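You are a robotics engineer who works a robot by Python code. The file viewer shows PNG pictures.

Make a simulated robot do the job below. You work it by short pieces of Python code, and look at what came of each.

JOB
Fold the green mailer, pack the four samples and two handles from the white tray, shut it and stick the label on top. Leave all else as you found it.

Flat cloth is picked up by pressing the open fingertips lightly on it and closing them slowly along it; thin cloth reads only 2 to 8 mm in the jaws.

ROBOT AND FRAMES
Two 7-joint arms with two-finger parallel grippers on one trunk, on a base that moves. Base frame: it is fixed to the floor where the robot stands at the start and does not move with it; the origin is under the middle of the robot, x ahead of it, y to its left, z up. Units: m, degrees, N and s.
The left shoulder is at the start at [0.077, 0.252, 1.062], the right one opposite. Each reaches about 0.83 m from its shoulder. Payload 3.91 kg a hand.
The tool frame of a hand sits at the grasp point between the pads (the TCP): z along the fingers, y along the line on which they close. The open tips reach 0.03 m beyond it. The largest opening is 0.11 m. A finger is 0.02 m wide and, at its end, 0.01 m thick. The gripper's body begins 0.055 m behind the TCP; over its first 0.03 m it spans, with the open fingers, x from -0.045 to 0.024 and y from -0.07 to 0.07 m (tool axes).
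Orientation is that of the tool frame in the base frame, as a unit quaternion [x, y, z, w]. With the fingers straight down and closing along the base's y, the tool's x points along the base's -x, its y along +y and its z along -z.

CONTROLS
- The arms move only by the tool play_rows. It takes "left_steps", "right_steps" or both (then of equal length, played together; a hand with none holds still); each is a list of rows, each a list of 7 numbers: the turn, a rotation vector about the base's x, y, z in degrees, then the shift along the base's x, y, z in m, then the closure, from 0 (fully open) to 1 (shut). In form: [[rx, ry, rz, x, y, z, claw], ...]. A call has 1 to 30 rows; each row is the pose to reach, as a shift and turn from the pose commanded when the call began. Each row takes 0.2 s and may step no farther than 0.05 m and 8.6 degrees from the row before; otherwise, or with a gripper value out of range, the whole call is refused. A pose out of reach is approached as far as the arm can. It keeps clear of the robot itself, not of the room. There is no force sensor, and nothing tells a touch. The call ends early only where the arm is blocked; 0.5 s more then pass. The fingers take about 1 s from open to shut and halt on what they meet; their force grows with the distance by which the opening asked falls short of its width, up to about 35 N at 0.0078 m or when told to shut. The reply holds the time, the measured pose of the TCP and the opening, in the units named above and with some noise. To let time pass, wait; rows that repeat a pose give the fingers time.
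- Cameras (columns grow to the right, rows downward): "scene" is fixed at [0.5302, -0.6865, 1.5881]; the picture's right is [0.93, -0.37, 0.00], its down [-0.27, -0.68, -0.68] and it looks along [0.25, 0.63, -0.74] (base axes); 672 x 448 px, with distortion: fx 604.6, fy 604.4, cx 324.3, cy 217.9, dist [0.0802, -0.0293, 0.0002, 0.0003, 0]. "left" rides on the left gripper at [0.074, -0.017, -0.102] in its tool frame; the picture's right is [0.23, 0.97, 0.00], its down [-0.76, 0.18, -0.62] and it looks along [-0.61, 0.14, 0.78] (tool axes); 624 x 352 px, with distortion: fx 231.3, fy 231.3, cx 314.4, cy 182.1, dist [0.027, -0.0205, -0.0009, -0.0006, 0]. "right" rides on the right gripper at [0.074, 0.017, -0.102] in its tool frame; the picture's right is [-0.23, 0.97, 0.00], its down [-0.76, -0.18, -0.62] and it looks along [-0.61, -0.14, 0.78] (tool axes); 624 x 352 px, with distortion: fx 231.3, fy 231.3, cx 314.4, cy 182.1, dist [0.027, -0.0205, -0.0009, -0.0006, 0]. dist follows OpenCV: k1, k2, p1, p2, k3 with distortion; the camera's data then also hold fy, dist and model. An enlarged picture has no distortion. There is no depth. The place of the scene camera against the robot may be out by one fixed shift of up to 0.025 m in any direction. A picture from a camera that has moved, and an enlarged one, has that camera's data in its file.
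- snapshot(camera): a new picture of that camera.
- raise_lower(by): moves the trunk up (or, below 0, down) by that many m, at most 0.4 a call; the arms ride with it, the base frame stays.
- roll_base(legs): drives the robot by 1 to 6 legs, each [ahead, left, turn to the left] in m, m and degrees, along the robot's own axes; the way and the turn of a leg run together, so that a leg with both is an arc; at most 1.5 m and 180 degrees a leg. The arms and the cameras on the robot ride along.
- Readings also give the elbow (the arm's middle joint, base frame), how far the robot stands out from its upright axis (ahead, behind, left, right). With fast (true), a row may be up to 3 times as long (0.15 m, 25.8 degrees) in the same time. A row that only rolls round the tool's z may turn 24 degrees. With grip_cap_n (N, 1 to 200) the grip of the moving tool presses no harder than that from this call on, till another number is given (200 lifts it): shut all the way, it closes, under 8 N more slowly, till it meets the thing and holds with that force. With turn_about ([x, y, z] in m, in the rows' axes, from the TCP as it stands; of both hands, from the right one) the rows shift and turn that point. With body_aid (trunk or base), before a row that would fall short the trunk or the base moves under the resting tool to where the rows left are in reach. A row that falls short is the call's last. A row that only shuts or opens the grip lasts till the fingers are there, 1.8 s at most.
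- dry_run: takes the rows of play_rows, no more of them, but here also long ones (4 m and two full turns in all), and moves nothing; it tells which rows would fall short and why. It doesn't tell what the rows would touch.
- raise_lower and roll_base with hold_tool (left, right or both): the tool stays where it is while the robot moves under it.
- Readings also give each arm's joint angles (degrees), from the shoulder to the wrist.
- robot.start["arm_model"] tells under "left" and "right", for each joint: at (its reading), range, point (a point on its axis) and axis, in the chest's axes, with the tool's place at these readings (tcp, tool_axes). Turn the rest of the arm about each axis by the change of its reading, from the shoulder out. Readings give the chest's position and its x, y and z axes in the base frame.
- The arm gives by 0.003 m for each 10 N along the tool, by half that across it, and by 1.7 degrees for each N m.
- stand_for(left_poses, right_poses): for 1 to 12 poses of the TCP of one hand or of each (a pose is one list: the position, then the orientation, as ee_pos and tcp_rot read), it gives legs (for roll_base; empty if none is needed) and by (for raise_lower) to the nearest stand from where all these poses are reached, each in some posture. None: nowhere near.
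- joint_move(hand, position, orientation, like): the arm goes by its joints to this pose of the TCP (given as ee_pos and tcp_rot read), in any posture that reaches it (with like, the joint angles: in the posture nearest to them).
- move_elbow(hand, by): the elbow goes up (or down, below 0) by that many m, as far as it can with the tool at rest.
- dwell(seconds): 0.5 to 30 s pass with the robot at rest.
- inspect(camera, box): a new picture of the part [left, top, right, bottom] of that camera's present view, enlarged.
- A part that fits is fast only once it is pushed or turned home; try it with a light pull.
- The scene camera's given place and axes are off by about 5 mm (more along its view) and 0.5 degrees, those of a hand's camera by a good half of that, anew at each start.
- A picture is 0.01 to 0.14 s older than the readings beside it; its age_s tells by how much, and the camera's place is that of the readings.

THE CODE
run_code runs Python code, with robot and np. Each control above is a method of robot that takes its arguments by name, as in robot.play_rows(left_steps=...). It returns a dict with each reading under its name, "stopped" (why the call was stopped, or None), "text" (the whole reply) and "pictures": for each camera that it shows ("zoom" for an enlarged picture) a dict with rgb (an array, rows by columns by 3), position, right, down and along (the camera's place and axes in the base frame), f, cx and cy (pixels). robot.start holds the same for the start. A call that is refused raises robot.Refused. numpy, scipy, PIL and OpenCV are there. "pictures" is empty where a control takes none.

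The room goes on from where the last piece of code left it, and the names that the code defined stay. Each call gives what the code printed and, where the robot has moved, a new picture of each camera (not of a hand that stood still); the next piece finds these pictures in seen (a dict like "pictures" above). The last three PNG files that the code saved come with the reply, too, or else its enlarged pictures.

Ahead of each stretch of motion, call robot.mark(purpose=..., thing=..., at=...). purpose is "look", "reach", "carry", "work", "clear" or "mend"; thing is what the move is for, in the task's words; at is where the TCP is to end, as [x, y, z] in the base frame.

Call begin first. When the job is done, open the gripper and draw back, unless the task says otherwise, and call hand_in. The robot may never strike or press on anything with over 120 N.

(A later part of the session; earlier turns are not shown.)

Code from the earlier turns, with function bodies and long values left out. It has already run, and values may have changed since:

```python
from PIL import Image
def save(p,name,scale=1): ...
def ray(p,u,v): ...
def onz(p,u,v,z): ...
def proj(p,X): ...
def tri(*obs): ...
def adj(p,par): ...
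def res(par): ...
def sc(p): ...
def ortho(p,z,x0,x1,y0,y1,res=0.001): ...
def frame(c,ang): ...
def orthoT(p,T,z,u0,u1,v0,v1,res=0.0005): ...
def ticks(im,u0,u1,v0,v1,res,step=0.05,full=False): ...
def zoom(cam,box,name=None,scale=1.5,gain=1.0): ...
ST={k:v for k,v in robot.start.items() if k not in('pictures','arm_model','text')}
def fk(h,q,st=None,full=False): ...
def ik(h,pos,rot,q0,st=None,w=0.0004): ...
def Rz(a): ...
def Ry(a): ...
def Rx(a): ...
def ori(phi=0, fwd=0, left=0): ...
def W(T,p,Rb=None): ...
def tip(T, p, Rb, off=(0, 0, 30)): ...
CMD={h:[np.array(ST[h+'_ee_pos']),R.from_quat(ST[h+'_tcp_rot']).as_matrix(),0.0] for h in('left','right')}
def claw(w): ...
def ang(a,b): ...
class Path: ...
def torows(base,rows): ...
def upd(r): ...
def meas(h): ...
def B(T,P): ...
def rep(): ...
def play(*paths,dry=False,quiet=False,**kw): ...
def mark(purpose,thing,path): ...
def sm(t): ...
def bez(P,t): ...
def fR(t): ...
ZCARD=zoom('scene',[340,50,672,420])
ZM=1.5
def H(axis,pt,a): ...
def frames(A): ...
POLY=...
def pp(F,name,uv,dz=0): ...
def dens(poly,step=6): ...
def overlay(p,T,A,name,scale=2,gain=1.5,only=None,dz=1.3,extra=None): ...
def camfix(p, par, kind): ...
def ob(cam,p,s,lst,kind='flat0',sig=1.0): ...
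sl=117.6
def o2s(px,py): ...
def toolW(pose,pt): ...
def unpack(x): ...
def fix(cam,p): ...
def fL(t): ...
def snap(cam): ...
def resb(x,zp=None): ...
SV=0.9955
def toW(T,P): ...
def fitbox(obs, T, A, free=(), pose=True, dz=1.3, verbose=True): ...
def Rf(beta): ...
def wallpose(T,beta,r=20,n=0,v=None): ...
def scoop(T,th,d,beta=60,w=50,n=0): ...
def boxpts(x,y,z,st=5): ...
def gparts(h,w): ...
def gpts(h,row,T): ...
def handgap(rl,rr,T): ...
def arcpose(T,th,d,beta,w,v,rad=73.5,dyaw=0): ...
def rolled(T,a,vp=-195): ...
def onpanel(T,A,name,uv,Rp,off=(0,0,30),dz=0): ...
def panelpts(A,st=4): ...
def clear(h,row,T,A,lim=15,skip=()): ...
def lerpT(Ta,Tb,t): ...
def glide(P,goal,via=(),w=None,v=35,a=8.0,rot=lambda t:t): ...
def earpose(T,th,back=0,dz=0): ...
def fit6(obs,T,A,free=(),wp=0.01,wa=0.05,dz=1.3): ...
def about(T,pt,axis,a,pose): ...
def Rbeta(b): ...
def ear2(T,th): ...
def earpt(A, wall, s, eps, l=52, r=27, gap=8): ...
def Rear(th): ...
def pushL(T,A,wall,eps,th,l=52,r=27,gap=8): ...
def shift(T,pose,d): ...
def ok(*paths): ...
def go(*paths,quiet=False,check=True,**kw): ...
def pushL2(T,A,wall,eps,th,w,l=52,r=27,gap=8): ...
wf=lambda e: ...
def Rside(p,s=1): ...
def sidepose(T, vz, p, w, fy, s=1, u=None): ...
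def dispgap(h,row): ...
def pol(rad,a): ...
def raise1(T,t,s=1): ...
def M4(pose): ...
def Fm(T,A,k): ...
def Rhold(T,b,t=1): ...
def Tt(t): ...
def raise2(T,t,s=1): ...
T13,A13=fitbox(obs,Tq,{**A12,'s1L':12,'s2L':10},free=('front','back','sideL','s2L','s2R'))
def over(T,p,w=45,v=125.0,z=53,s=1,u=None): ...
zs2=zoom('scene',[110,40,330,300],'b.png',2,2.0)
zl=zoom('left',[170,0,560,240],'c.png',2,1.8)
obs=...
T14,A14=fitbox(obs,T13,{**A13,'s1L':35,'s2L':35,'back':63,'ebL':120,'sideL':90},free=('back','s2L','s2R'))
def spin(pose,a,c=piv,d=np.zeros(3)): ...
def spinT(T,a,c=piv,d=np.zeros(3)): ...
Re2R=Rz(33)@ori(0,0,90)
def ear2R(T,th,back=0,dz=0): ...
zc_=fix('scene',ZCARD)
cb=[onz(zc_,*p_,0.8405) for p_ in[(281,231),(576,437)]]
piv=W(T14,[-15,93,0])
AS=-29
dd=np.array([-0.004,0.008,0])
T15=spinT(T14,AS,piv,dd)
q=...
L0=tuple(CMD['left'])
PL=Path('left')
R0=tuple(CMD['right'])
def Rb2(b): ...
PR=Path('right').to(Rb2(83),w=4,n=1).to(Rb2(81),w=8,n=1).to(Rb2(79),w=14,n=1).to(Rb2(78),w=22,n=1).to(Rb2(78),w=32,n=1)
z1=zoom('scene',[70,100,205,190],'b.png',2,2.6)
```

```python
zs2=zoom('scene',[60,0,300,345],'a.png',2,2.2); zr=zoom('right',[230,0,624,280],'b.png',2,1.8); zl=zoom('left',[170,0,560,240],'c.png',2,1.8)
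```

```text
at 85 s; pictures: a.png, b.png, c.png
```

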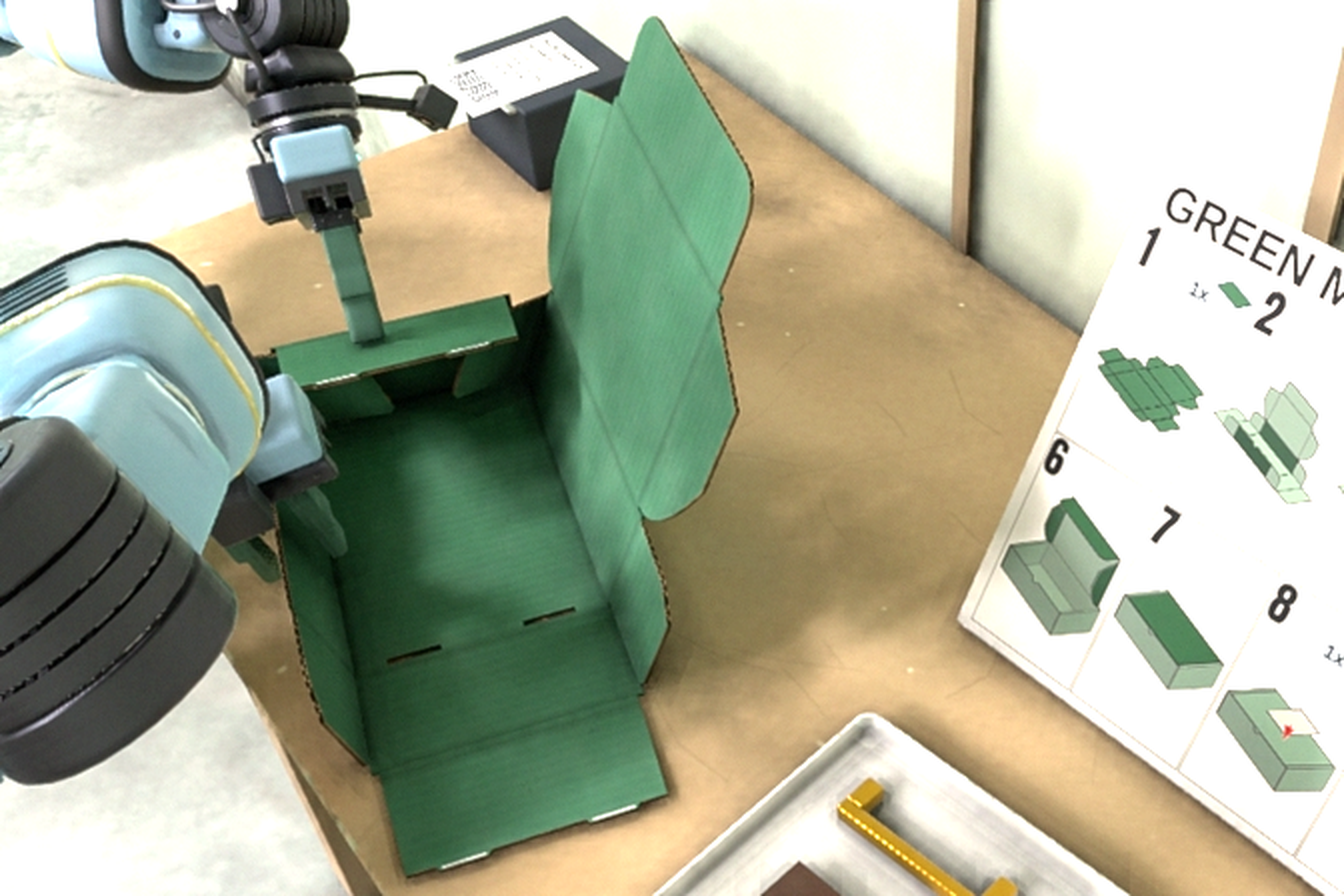

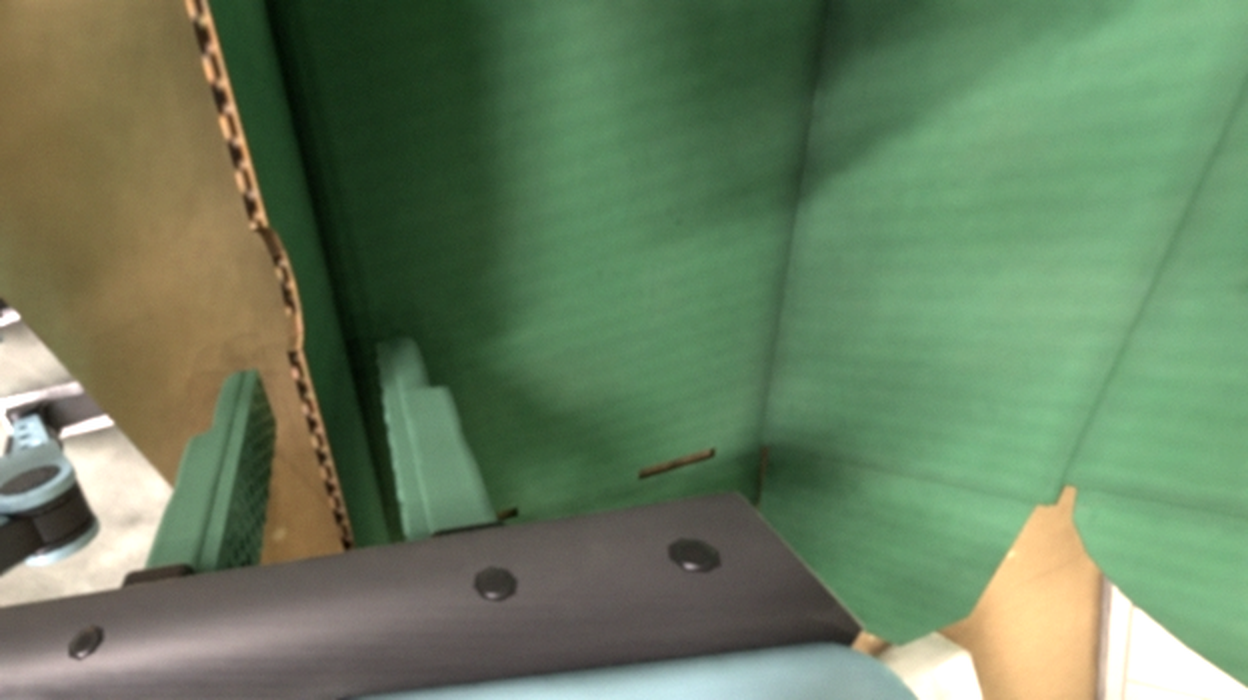

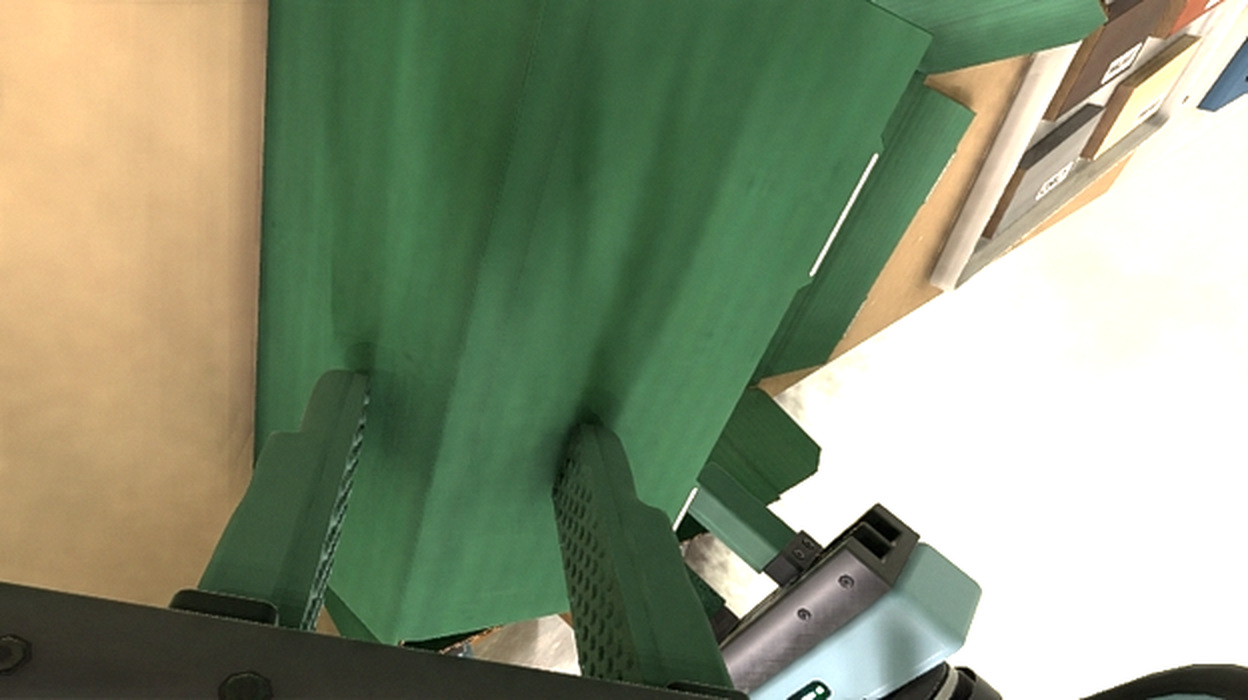

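```python
obs=[(fix('scene',zs2),2,[('base',(58,-sl),(575,610)),('base',(25.5,-sl),(524,622)),('base',(-25.5,-sl),(440,648)),('base',(-58,-sl),(388,661)),('wingR',(277,-176.5),(735,411)),('s2R',(73.5,-275.3),(667,793)),('s2R',(-73.5,-275.3),(407,874)),('efR',(-133.5,-195.5),(323,719)),('wingL',(277,176.5),(578,90))]),
(fix('scene',z1),2,[('s2L',(73.5,275.3),(1063,297),-1.3),('s2L',(27,275.3),(790,363),-1.3),('s2L',(-27,275.3),(470,435),-1.3),('sideL',(80.5,197.5),(1034,139),-1.3),('sideL',(-80.5,197.5),(121,346),-1.3),('lid',(154,112.5),(1200,145)),('back',(152,120.5),(1191,122),0),('efL',(-86,195.5),(594,572)),('efL',(-82,191),(587,588)),('ebL',(86,195.5),(823,518)),('ebL',(82,191),(838,533))]),
(fix('right',zr),2,[('front',(-152.5,11),(268,228)),('front',(-152.5,-11),(301,351)),('base',(58,-sl),(714,453)),('base',(25.5,-sl),(639,474)),('ebR',(133.5,-195.5),(893,645)),('lid',(154,-112.5),(1064,487))]),
(fix('left',zl),2,[('s2L',(73.5,275.3),(932,37),-1.3),('s2L',(27,275.3),(800,288),-1.3),('s2L',(-27,275.3),(699,481),-1.3),('s2R',(73.5,-275.3),(974,113))])]
T16,A16=fitbox(obs,T15,{**A14,'front':77,'efL':120},free=('front','back','sideL','s1L','s2L','efL','ebL','ebR','efR'))
TB=T16; F=frames(A16)
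for k,uv in[('efL',(-146.5,170)),('efL',(-133.5,195.5)),('efL',(-150,121)),('ebL',(146.5,170)),('ebL',(133.5,195.5)),('s1L',(0,197.5)),('s2L',(0,203.5)),('s2L',(0,225))]: print(k,uv,pp(F,k,uv)[0].round(1))
ml=meas('left'); print('lower pad tip',B(T16,toolW(ml,(0,-22.5,30))),'upper pad tip',B(T16,toolW(ml,(0,22.5,30))))
```

```text
shift [3.4 1.7 0. ] yaw -0.68 {'front': np.float64(76.1), 'back': np.float64(65.8), 'sideL': np.float64(95.0), 's1L': np.float64(58.6), 's2L': np.float64(11.6), 'efL': np.float64(112.5), 'ebL': np.float64(123.3), 'ebR': np.float64(1.1), 'efR': np.float64(-1.0)} res [ 0.2  0.6 -0.   1.9  0.8  0.6 -0.1  1.7  1.7  1.7  0.4  0.3 -1.1  1.5  1.4  2.9 -0.7  0.   1.4 -0.1  0.6 -0.7 -2.7  1.9  0.7 -0.8 -1.8  1.   0.2 -1.2  1.6
  2.7  2.2 -0.4 -0.5  0.9 -1.4  3.3 -2.2  1.3 -1.5 -2.5 -1.1 -2.4 -1.  -0.8 -1.4  0.2  0.5  0.3  0.4 -2.6  2.1 -2.8 -0.2 -0.3 -2.   1.1  5.2 -1. ]
efL (-146.5, 170) [-50.8 101.6  78. ]
efL (-133.5, 195.5) [-24.8  91.8  71.1]
efL (-150, 121) [-95.6 120.3  70.5]
ebL (146.5, 170) [69.  93.3 80. ]
ebL (133.5, 195.5) [44.2 79.3 76.9]
s1L (0, 197.5) [  0.  117.1  75.2]
s2L (0, 203.5) [  0.  111.7  77.9]
s2L (0, 225) [ 0.  90.9 83.4]
lower pad tip [-15.7993 124.5106  55.418 ] upper pad tip [-16.1434  89.3656  83.5198]
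at 85 s; pictures: none, as the robot has not moved
```

```python
UL=-16
def rollpose(T,om,r=23,s=1,vo=126.0,p=None,u=None,s1=(123.2,75.5)):
    a=np.radians(np.clip((om-90)*0.55,0,90)); s2=np.array([s1[0]-6*np.sin(a),s1[1]+6*np.cos(a)])
    o=np.radians(om); U=s2+r*np.array([np.cos(o),np.sin(o)])+1.35*np.array([np.sin(o),-np.cos(o)])
    p=np.interp(om,[165,240],[47,90]) if p is None else p
    w=(vo-U[0])/np.sin(np.radians(p))
    return sidepose(T,U,p,w,w/2,s,u)
q=rollpose(T16,167); print(B(T16,q[0]),q[2],B(T16,CMD['left'][0]))
q=(*shift(T16,q[:2],[0,0,-2.0]),q[2])
PL=Path('left').to(q[:2],w=q[2],n=4)
Rsq=about(T16,[-79,0,ZM],[0,1,0],88.5-85,shift(T16,R0[:2],[4.5,0,0]))
PR=Path('right').wait(2).to(Rsq,w=10,n=4)
print(B(T16,Rsq[0]))
mark('mend','green mailer',PL)
go(PL,PR)
z1=zoom('scene',[70,100,205,190],'b.png',2,2.6)
```

```text
[-16.     131.5424  95.8033] 38.86496629980439 [-15.8741 125.7948  90.4927]
[-79.8792 -39.6455  57.711 ]
left tcp(box) [-16.2 132.6  96. ] dev mm [-0.2  1.   2.2] deg [-0.24  0.09  0.27] w 39.2 q [115.  64. -78. 102. -58.  71.  33.]
right tcp(box) [-80.7 -40.7  56.4] dev mm [-0.8 -1.1 -1.3] deg [-0.05 -0.26  0.05] w 10.3 q [ 140.    5. -106.   97.  -73.   64.   -1.]
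at 86 s; pictures: scene, right, left, b.png
```

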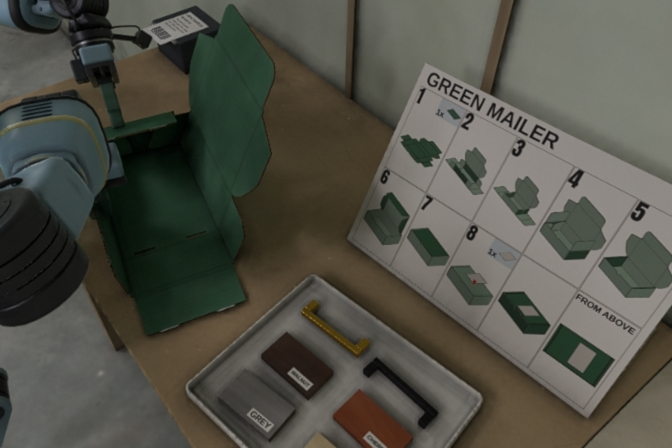

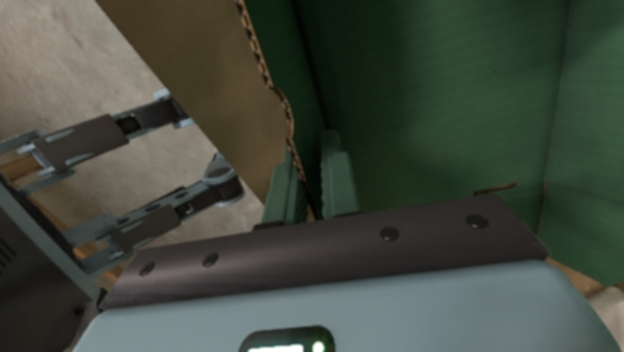

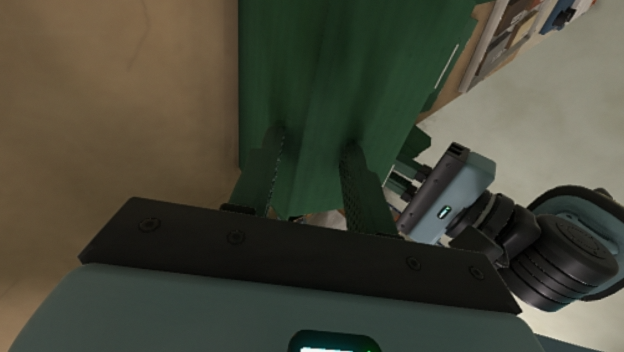

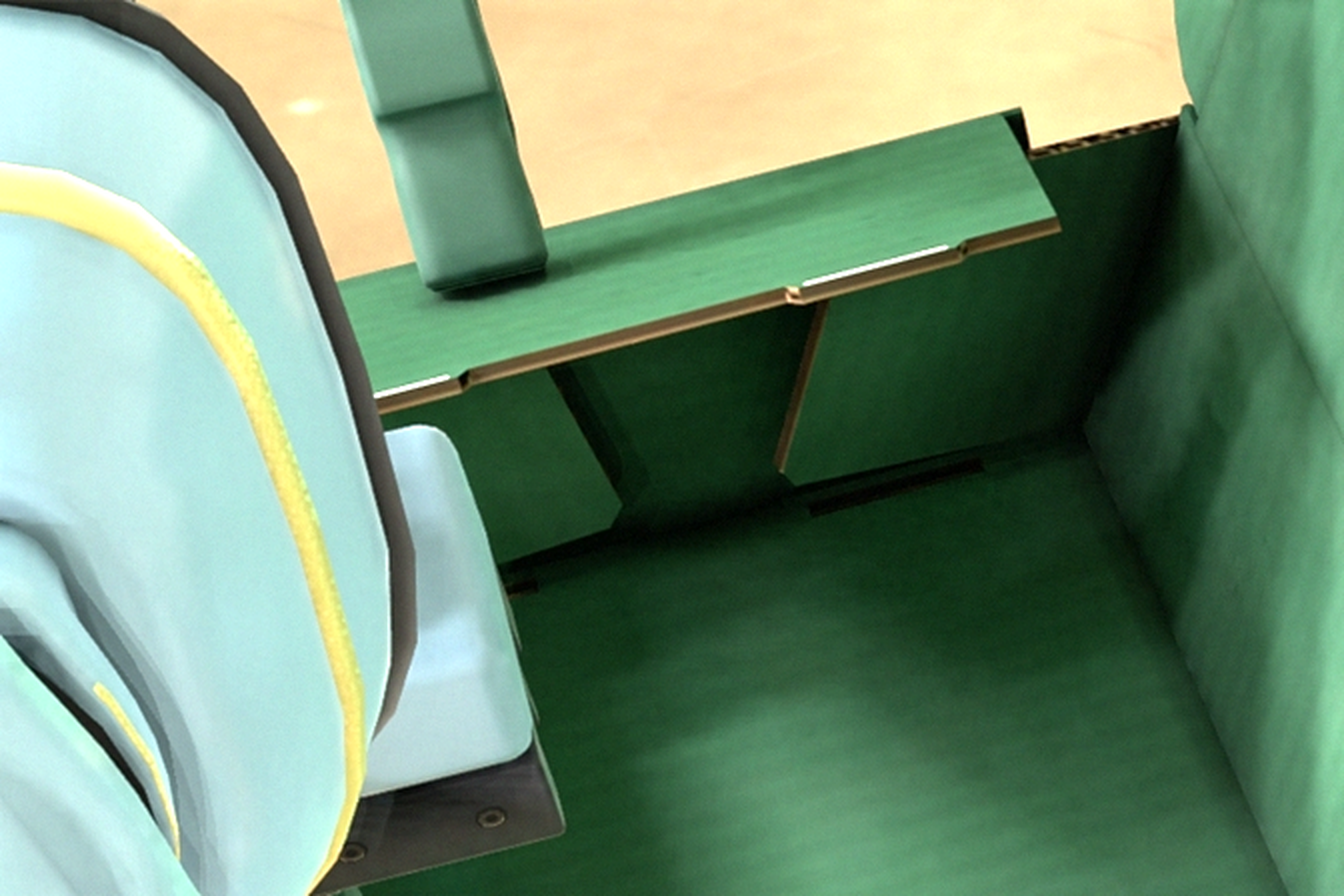

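```python
import inspect as _ins
zA=zoom('scene',[20,20,420,287]); pA=fix('scene',zA); print(zA['rgb'].shape)
overlay(pA,T16,A16,'a.png',scale=2,gain=1.0)
im=Image.fromarray(zA['rgb']); im.resize((im.width*2,im.height*2),Image.LANCZOS).save('b.png')
s=snap('scene'); Image.fromarray(s['rgb']).resize((1344,896),Image.LANCZOS).save('c.png')
```

```text
(448, 672, 3)
at 86 s; pictures: a.png, b.png, c.png
```

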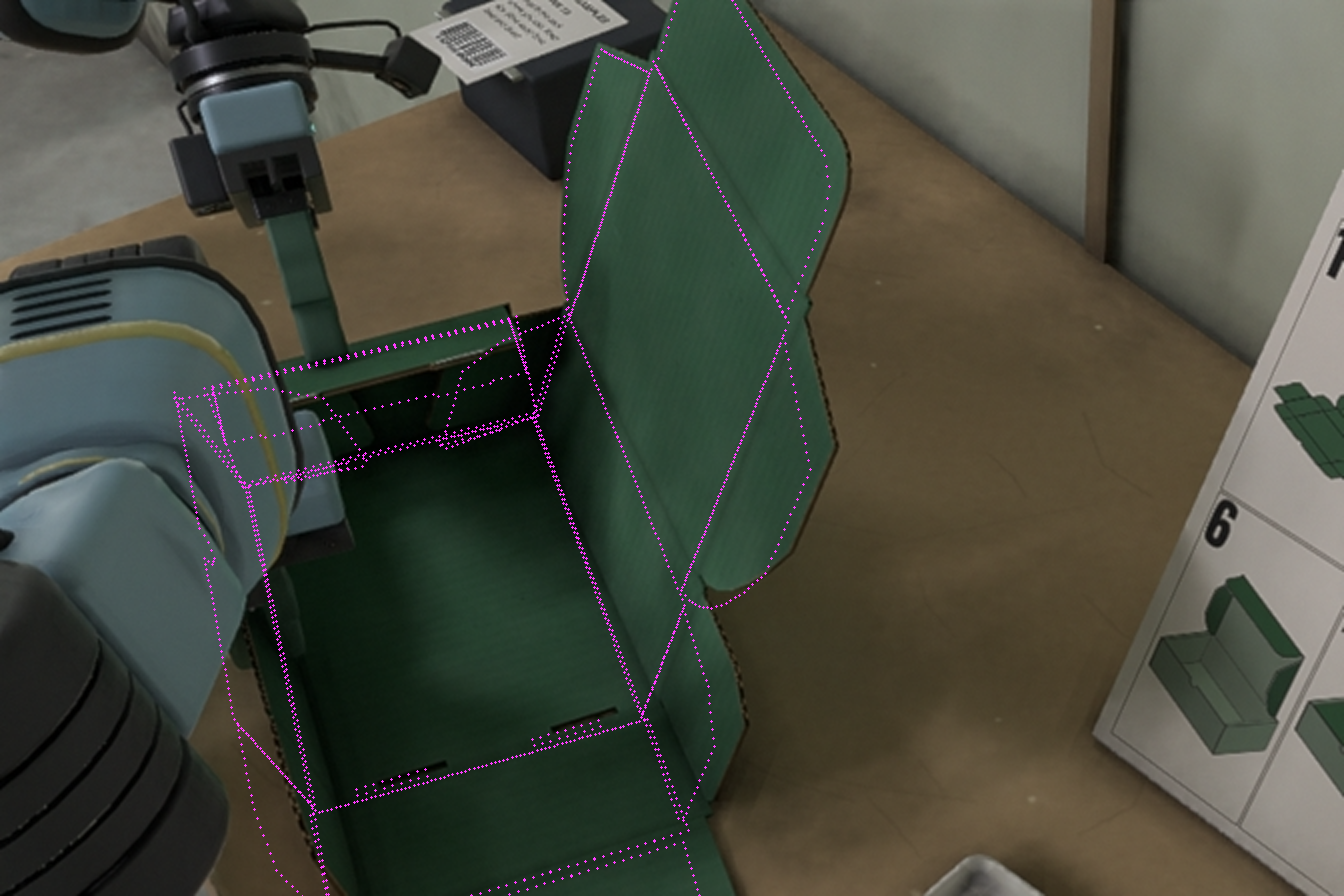

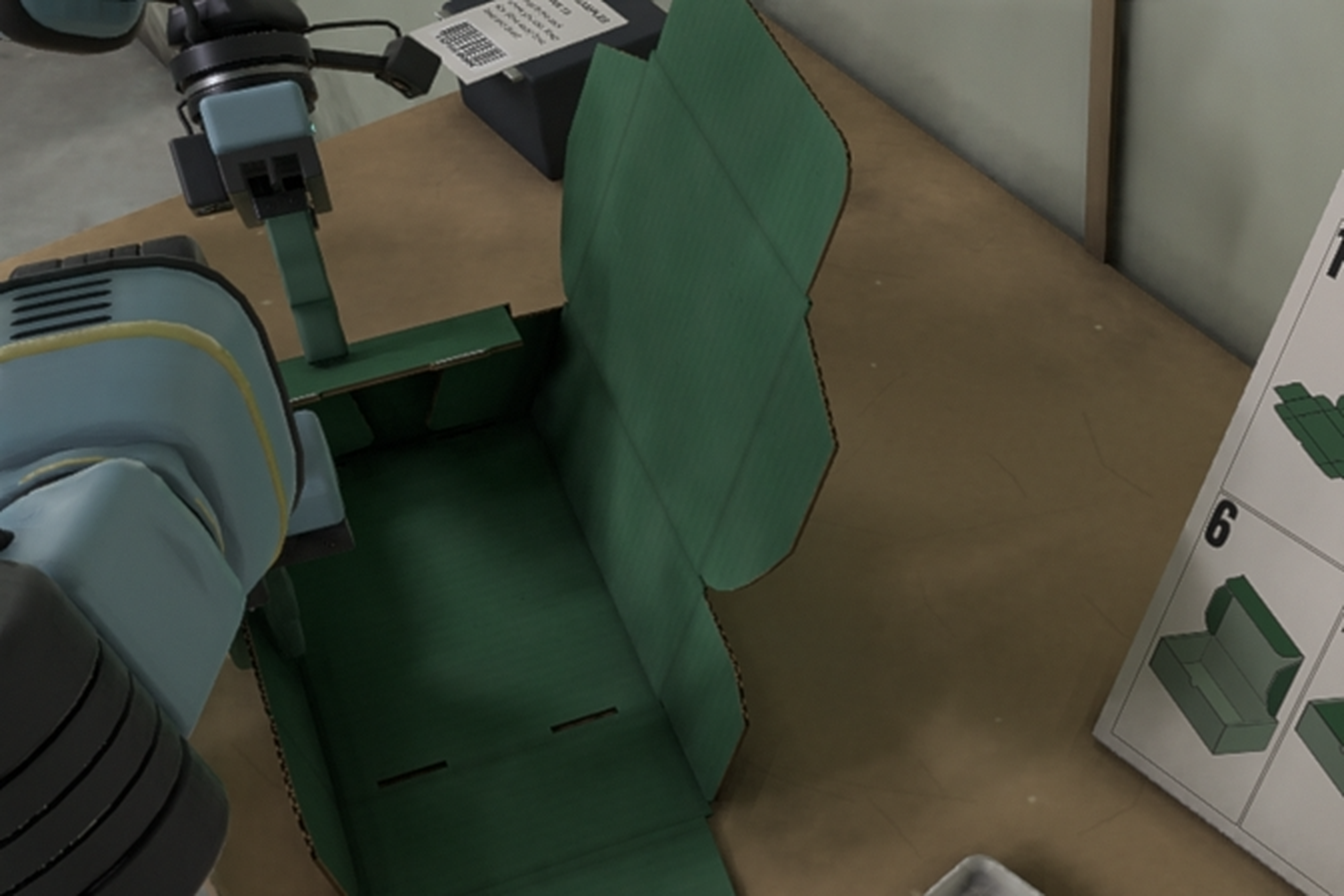

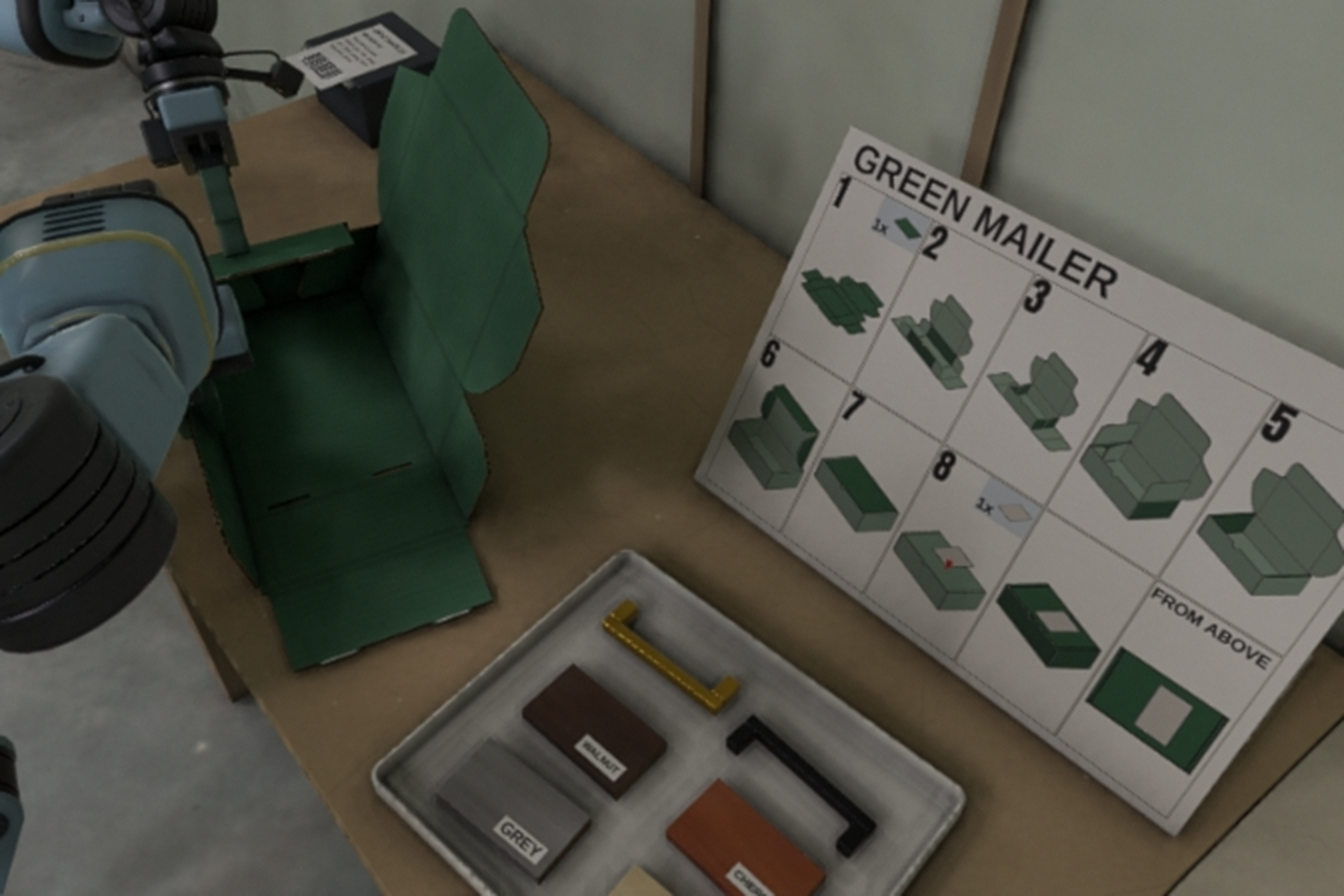

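```python
for k,v in POLY.items():
    if k[-1]!='L': print(k,[np.array(p).round(1).tolist() for p in v])
print(SV,ZM,UL,Re2R,sl)
zB=zoom('scene',[80,190,290,330],'b.png',scale=2,gain=1.5); pB=fix('scene',zB)
zC=zoom('scene',[70,90,220,190],'c.png',scale=2,gain=2.2); pC=fix('scene',zC)
hR=snap('right'); hL=snap('left')
im=np.vstack([np.clip(hR['rgb'].astype(float)*1.6,0,255),np.clip(hL['rgb'].astype(float)*1.6,0,255)]).astype(np.uint8)
Image.fromarray(im).resize((1248,1408),Image.LANCZOS).save('d.png')
```

```text
base [[[-79.0, -123.5], [79.0, -123.5], [79.0, 123.5], [-79.0, 123.5]], [[25.5, 115.5], [58.0, 115.5], [58.0, 119.8], [25.5, 119.8]], [[25.5, -115.5], [58.0, -115.5], [58.0, -119.8], [25.5, -119.8]], [[-25.5, 115.5], [-58.0, 115.5], [-58.0, 119.8], [-25.5, 119.8]], [[-25.5, -115.5], [-58.0, -115.5], [-58.0, -119.8], [-25.5, -119.8]]]
front [[[-79.0, -120.5], [-152.5, -120.5], [-152.5, -11.0], [-145.0, -8.0], [-141.5, 0.0], [-145.0, 8.0], [-152.5, 11.0], [-152.5, 120.5], [-79.0, 120.5]]]
back [[[79.0, -120.5], [152.0, -120.5], [152.0, 120.5], [79.0, 120.5]]]
lid [[[152.0, -112.5], [306.0, -112.5], [306.0, 112.5], [152.0, 112.5]]]
tuck [[[306, -108], [353, -108], [367, -102], [373, -88], [373, 88], [367, 102], [353, 108], [306, 108]]]
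wingR [[[154.0, -112.5], [157.0, -123.0], [163.0, -134.0], [172.0, -145.0], [184.0, -155.5], [200.0, -166.0], [220.0, -176.5], [277.0, -176.5], [299.5, -112.5]]]
efR [[[-82.0, -120.5], [-82.0, -191.0], [-86.0, -195.5], [-133.5, -195.5], [-146.5, -170.0], [-150.0, -120.5]]]
ebR [[[82.0, -120.5], [82.0, -191.0], [86.0, -195.5], [133.5, -195.5], [146.5, -170.0], [150.0, -120.5]]]
sideR [[[-80.5, -123.5], [-80.5, -197.5], [80.5, -197.5], [80.5, -123.5]]]
s1R [[[-76.5, -197.5], [-76.5, -203.5], [76.5, -203.5], [76.5, -197.5]]]
s2R [[[-76.5, -203.5], [-73.5, -275.3], [-57.0, -275.3], [-55.0, -279.0], [-29.0, -279.0], [-27.0, -275.3], [27.0, -275.3], [29.0, -279.0], [55.0, -279.0], [57.0, -275.3], [73.5, -275.3], [76.5, -203.5]]]
0.9955 1.5 -16 [[ 0.8387  0.     -0.5446]
 [ 0.5446 -0.      0.8387]
 [ 0.     -1.     -0.    ]] 117.6
at 86 s; pictures: b.png, c.png, d.png
```

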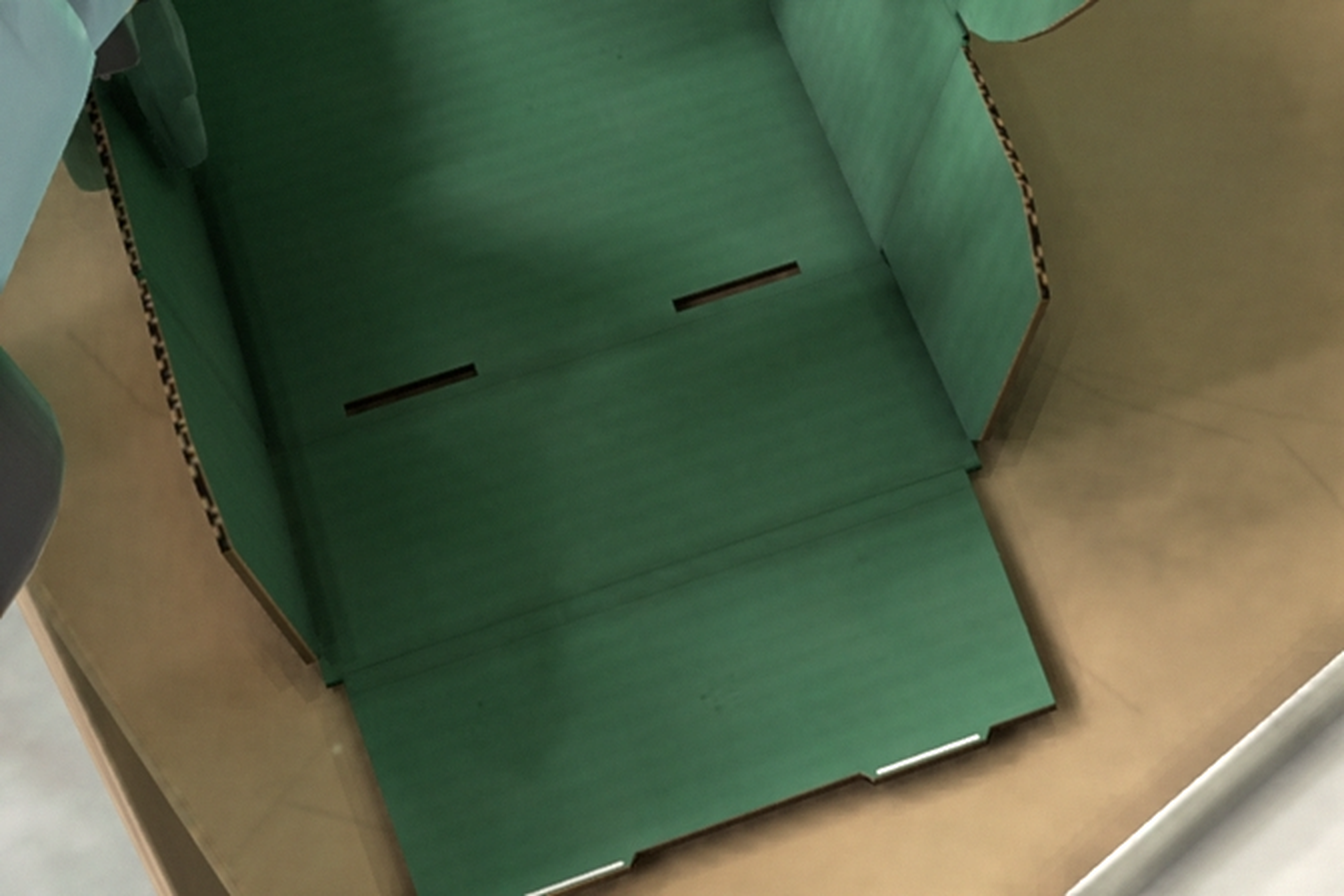

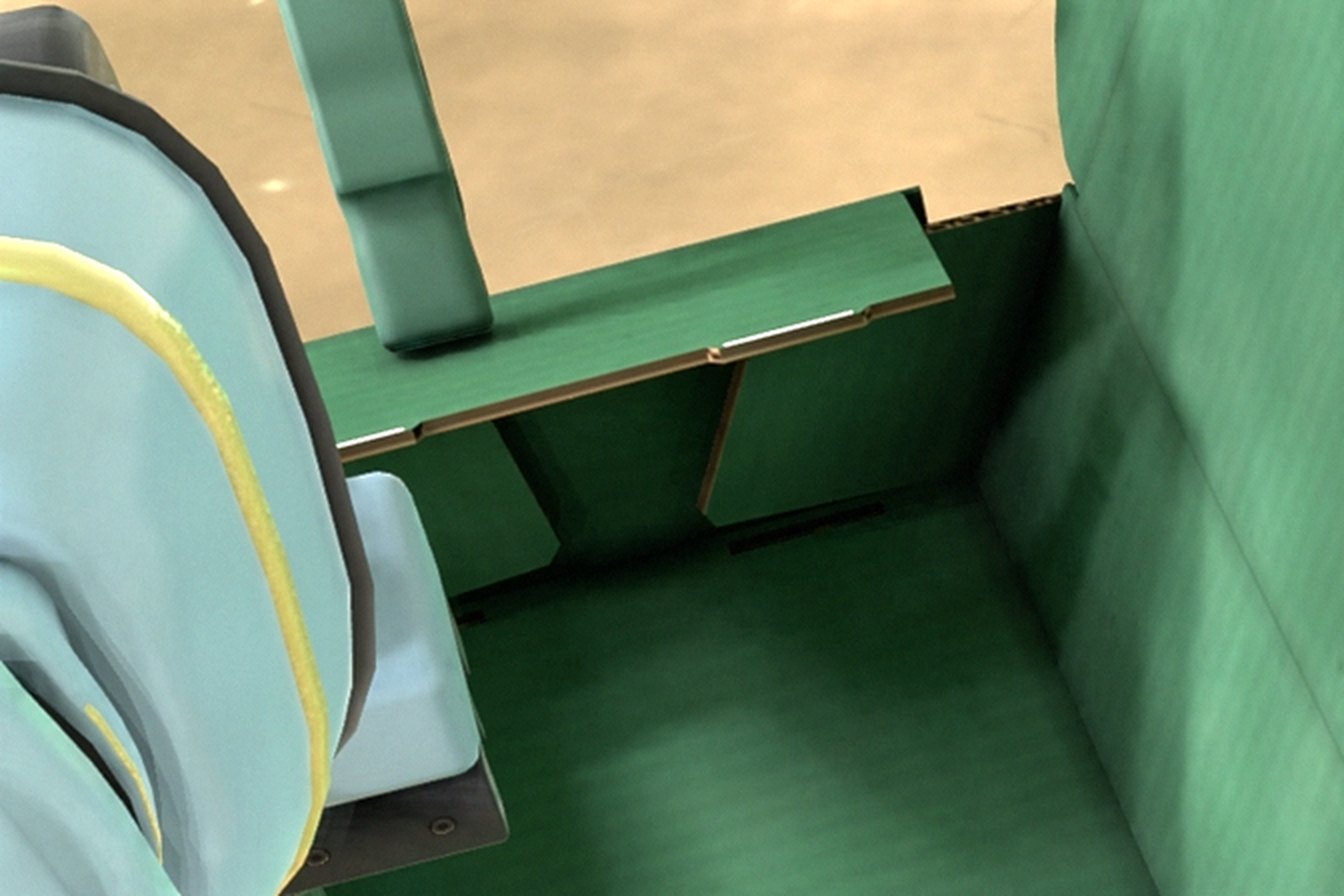

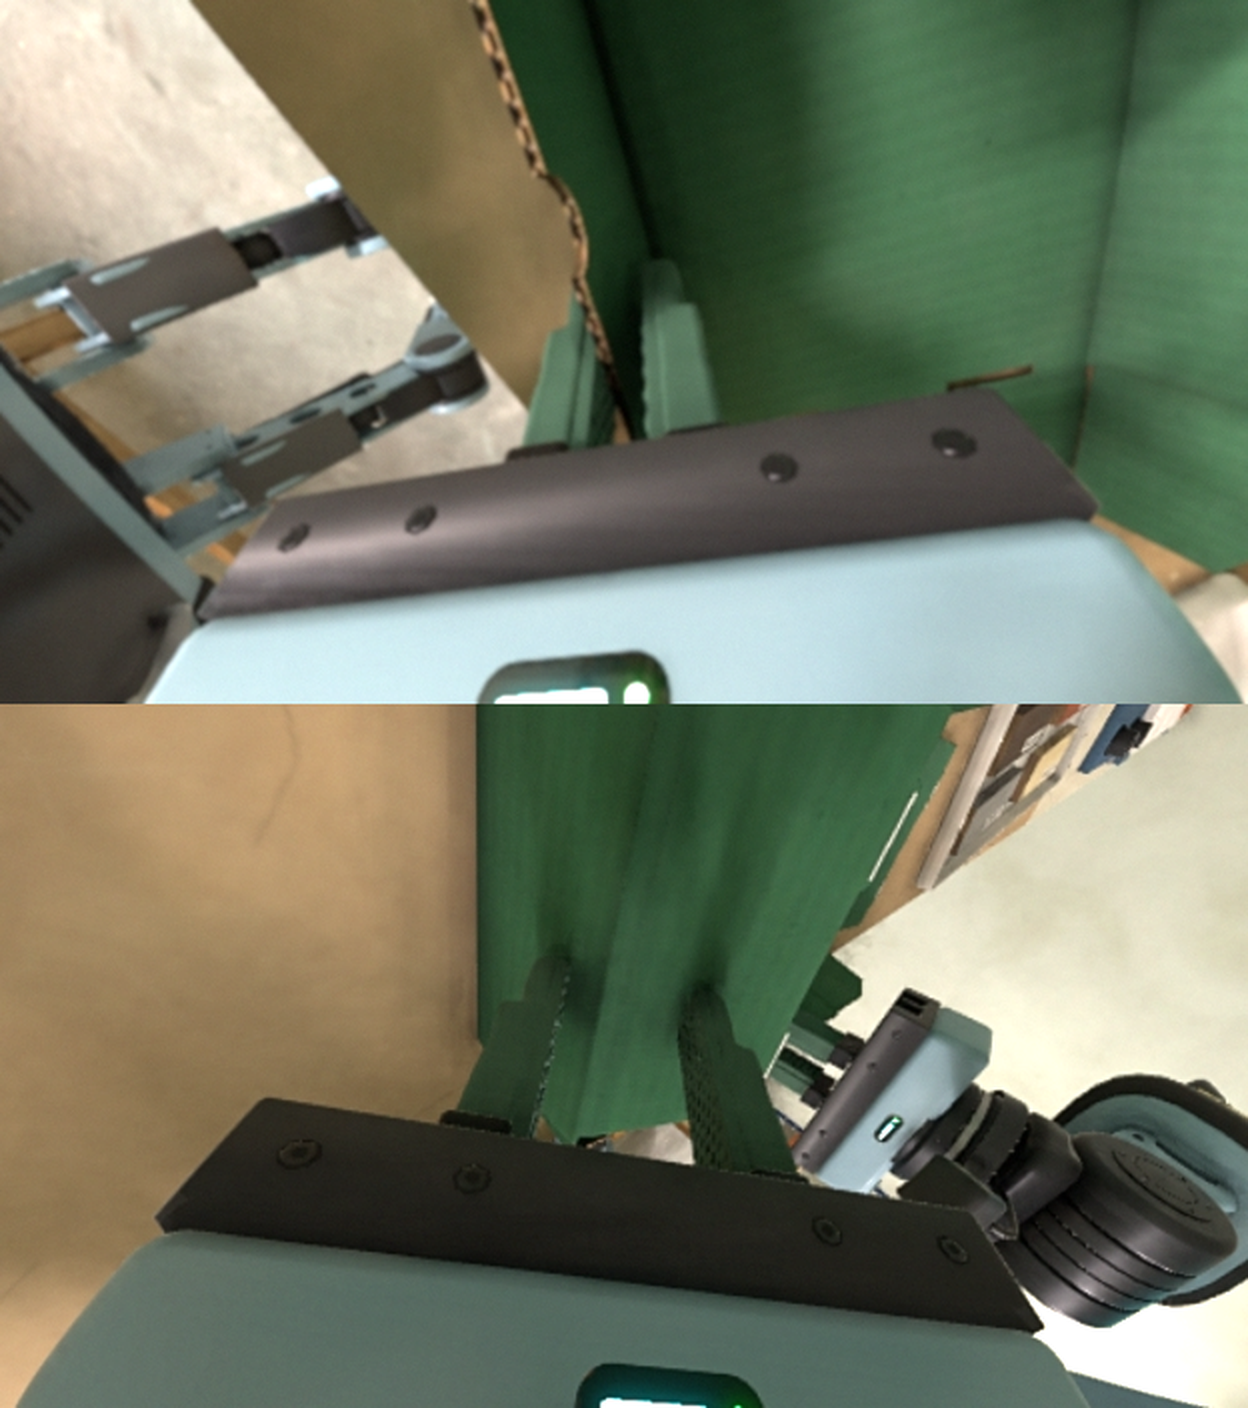

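```python
obs=[(pB,2,[('base',(-58,-sl),(345,410)),('base',(-25.5,-sl),(476,370)),('base',(25.5,-sl),(674,305)),('base',(58,-sl),(799,267)),
 ('sideR',(80.5,-197.5),(980,465)),('sideR',(-80.5,-197.5),(326,684)),('s2R',(73.5,-275.3),(1055,705)),
 ('ebR',(133.5,-195.5),(1042,298)),('efR',(-133.5,-195.5),(228,548)),('ebR',(150,-120.5),(963,48))]),
 (pC,2,[('base',(25.5,sl),(729,549)),('base',(58,sl),(884,508)),('base',(-25.5,sl),(484,617)),
 ('s2L',(73.5,275.3),(955,296)),('s2L',(27,275.3),(710,360)),('s2L',(-27,275.3),(422,435)),('s2L',(73.5,275.3),(951,286),-1.3),
 ('sideL',(80.5,197.5),(918,187),0),('back',(152,120.5),(1066,186),0),('ebL',(86,195.5),(708,513)),('efL',(-86,195.5),(560,544))]),
 (pA,2,[('wingR',(277,-176.5),(834,446)),('wingR',(220,-176.5),(793,552)),('lid',(306,-112.5),(807,304)),('wingL',(277,176.5),(599,45)),('wingL',(299.5,112.5),(647,61))])]
T17,A17=fit6(obs,T16,{**A16,'s1L':45,'s2L':35},free=('front','back','lid','sideL','s1L','s2L','ebL','efL','ebR','efR','wingL','wingR','s1R'))
overlay(pC,T17,A17,'a.png',gain=2.0); overlay(fix('right',hR),T17,A17,'b.png'); overlay(fix('left',hL),T17,A17,'c.png')
TB=T17; rep()
```

```text
pos [0.5297 0.1197 0.8402] yaw,pitch,roll [ 1.9  0.  -0.1] {'front': 80.0, 'back': 64.4, 'lid': 0.6, 'sideL': 90.7, 's1L': 38.7, 's2L': 32.2, 'ebL': 114.9, 'efL': 96.8, 'ebR': -0.7, 'efR': -1.4, 'wingL': -0.1, 'wingR': 0.2, 's1R': 1.6}
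res [ 0.6  0.5 -0.1 -0.1  0.2  1.  -0.5  0.4 -0.  -2.1 -1.4 -1.3  0.7 -0.1  0.   0.5  0.4  1.2 -0.7 -2.3  0.1 -0.  -0.6 -0.4 -0.3 -0.6 -0.2  0.2  0.7  0.1 -0.4
  0.6  0.1 -1.2  0.4 -0.3  3.5  0.8 -0.4  0.5 -0.   0.   0.8  0.2 -0.8 -0.2 -0.5 -0.3  0.1 -0.4  0.1  1.7]
left tcp(box) [-15.4 130.6  96.6] dev mm [-0.2  1.   2.2] deg [-0.23  0.1   0.27] w 39.2 q [115.  64. -78. 102. -58.  71.  33.]
right tcp(box) [-87.5 -39.5  56.6] dev mm [-0.8 -1.  -1.3] deg [-0.06 -0.26  0.05] w 10.3 q [ 140.    5. -106.   97.  -73.   64.   -1.]
at 86 s; pictures: a.png, b.png, c.png
```

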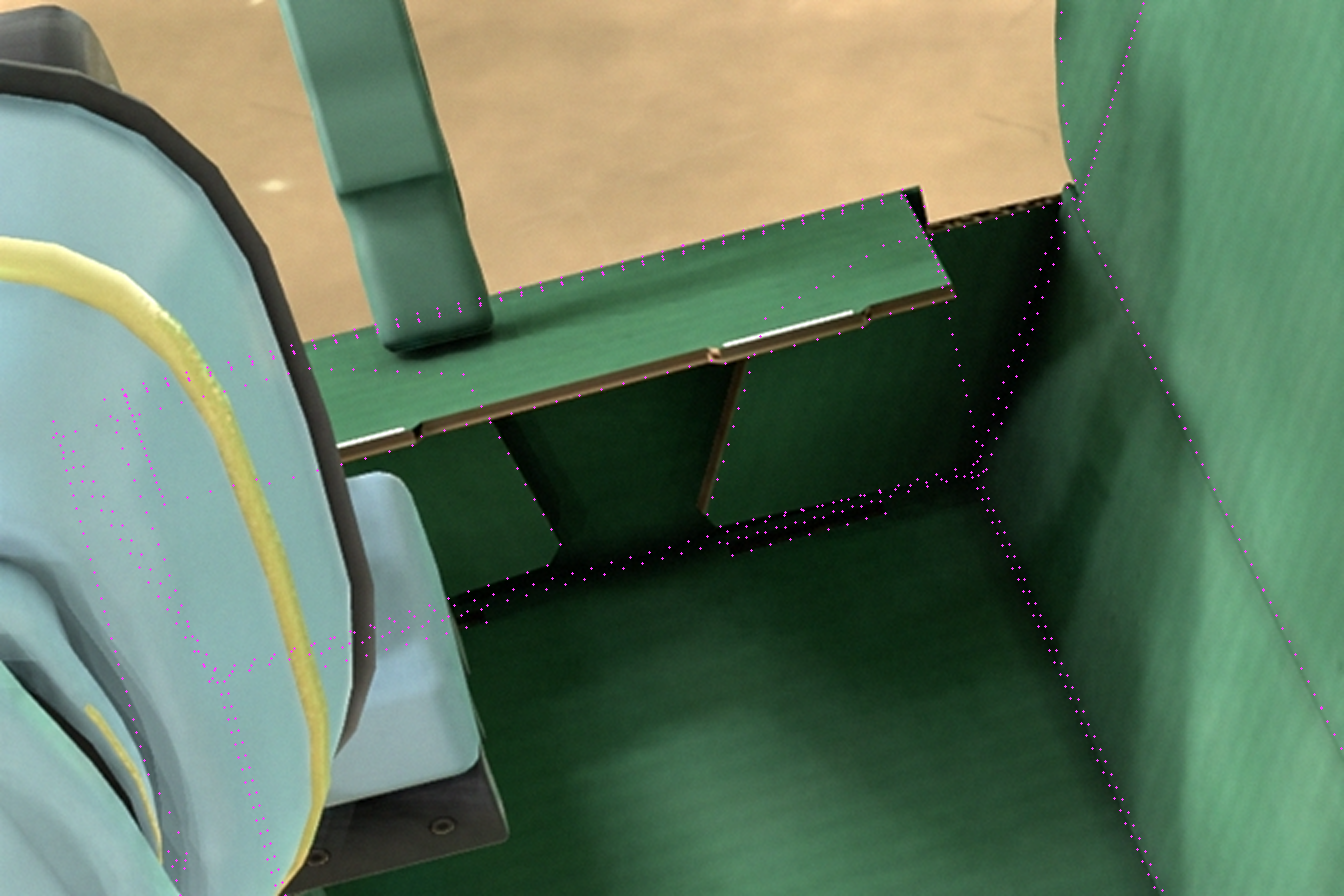

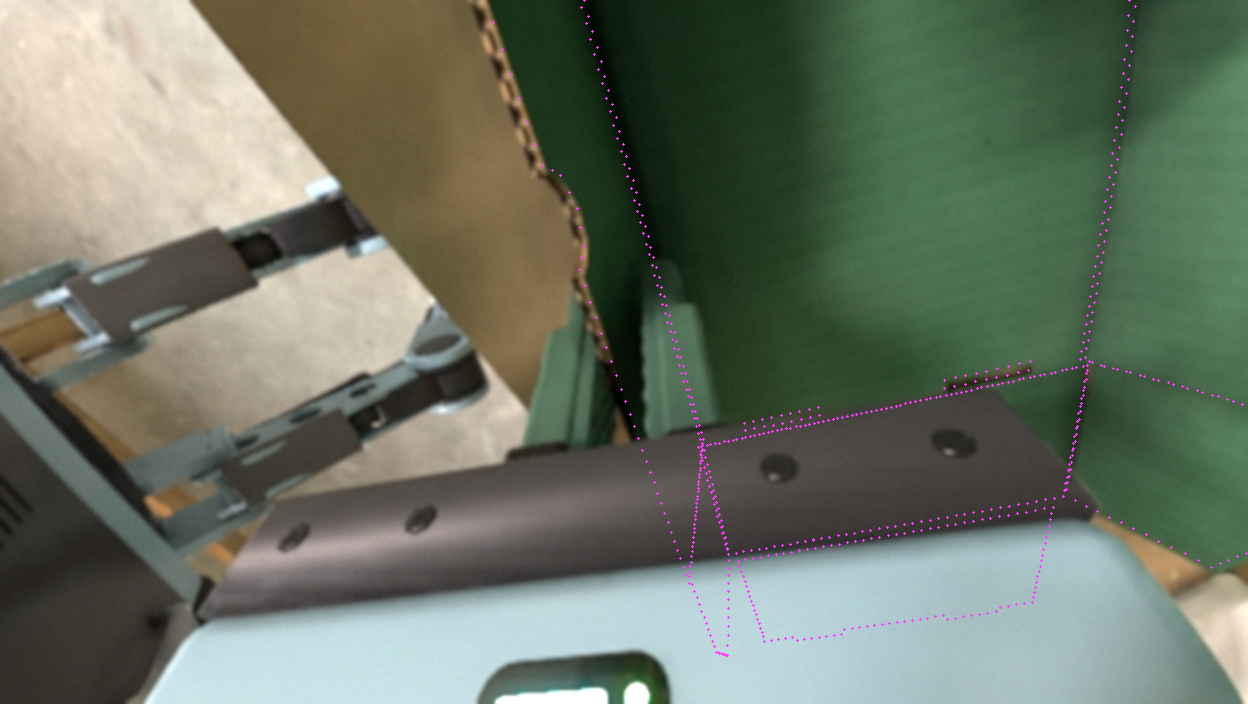

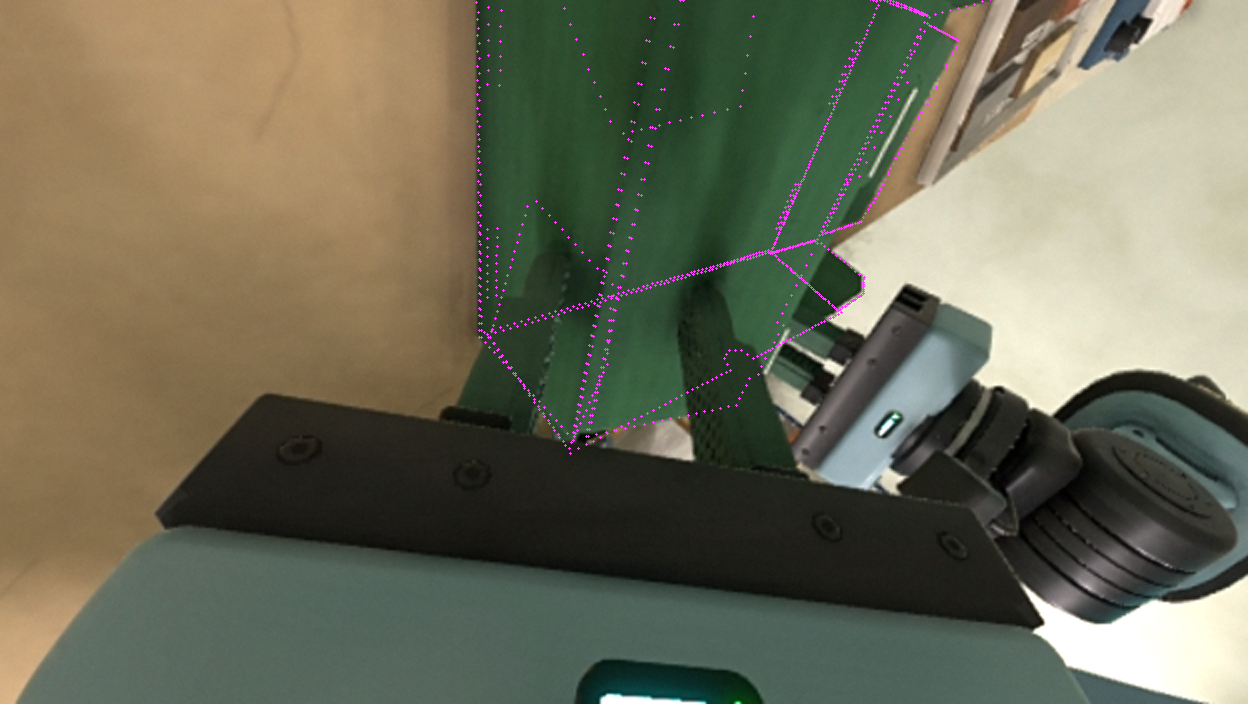

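```python
Ar={**A17,'front':74}
def planR1():
    P=Path('right'); p0,r0,c0=P.cur
    P.add(*shift(T17,(p0,r0),[-5,0,8]),claw(22))
    P.add(*shift(T17,(p0,r0),[-12,-4,38]),claw(30))
    pre=ear2R(T17,64.4,55)
    glide(P,pre,via=[W(T17,[-95,-70,150]),W(T17,[60,-270,130])],w=30,v=42,a=8)
    P.to(ear2R(T17,64.4,0),w=24,v=28)
    return P
P=planR1(); print(len(P.rows)); 
for r in P.rows: print(B(T17,r[0]).round(0),clear('right',r,T17,Ar,12),round(handgap(CMD['left'],r,T17)))
P2=planR1(); P2.curve(lambda t:(*ear2R(T17,64.4+28*t),0),a=5)
print(ok(P2))
print(robot.dry_run(right_steps=torows(CMD['right'],P2.rows))['text'][:600])
```

```text
12
[-92. -38.  66.] {'fing/front': 2.9} 87
[-99. -42.  96.] {} 97
[-88. -64. 115.] {} 138
[-65. -97. 125.] {} 167
[ -40. -128.  128.] {} 195
[ -12. -158.  127.] {} 221
[  18. -185.  122.] {} 245
[  50. -208.  114.] {} 268
[  86. -221.   99.] {} 286
[ 116. -210.   78.] {} 284
[ 109. -187.   65.] {} 261
[ 103. -164.   51.] {'fing/ebR': 11.3, 'cam/wingR': 11.7} 240
True
every row is in reach
at 86 s; pictures: scene
```

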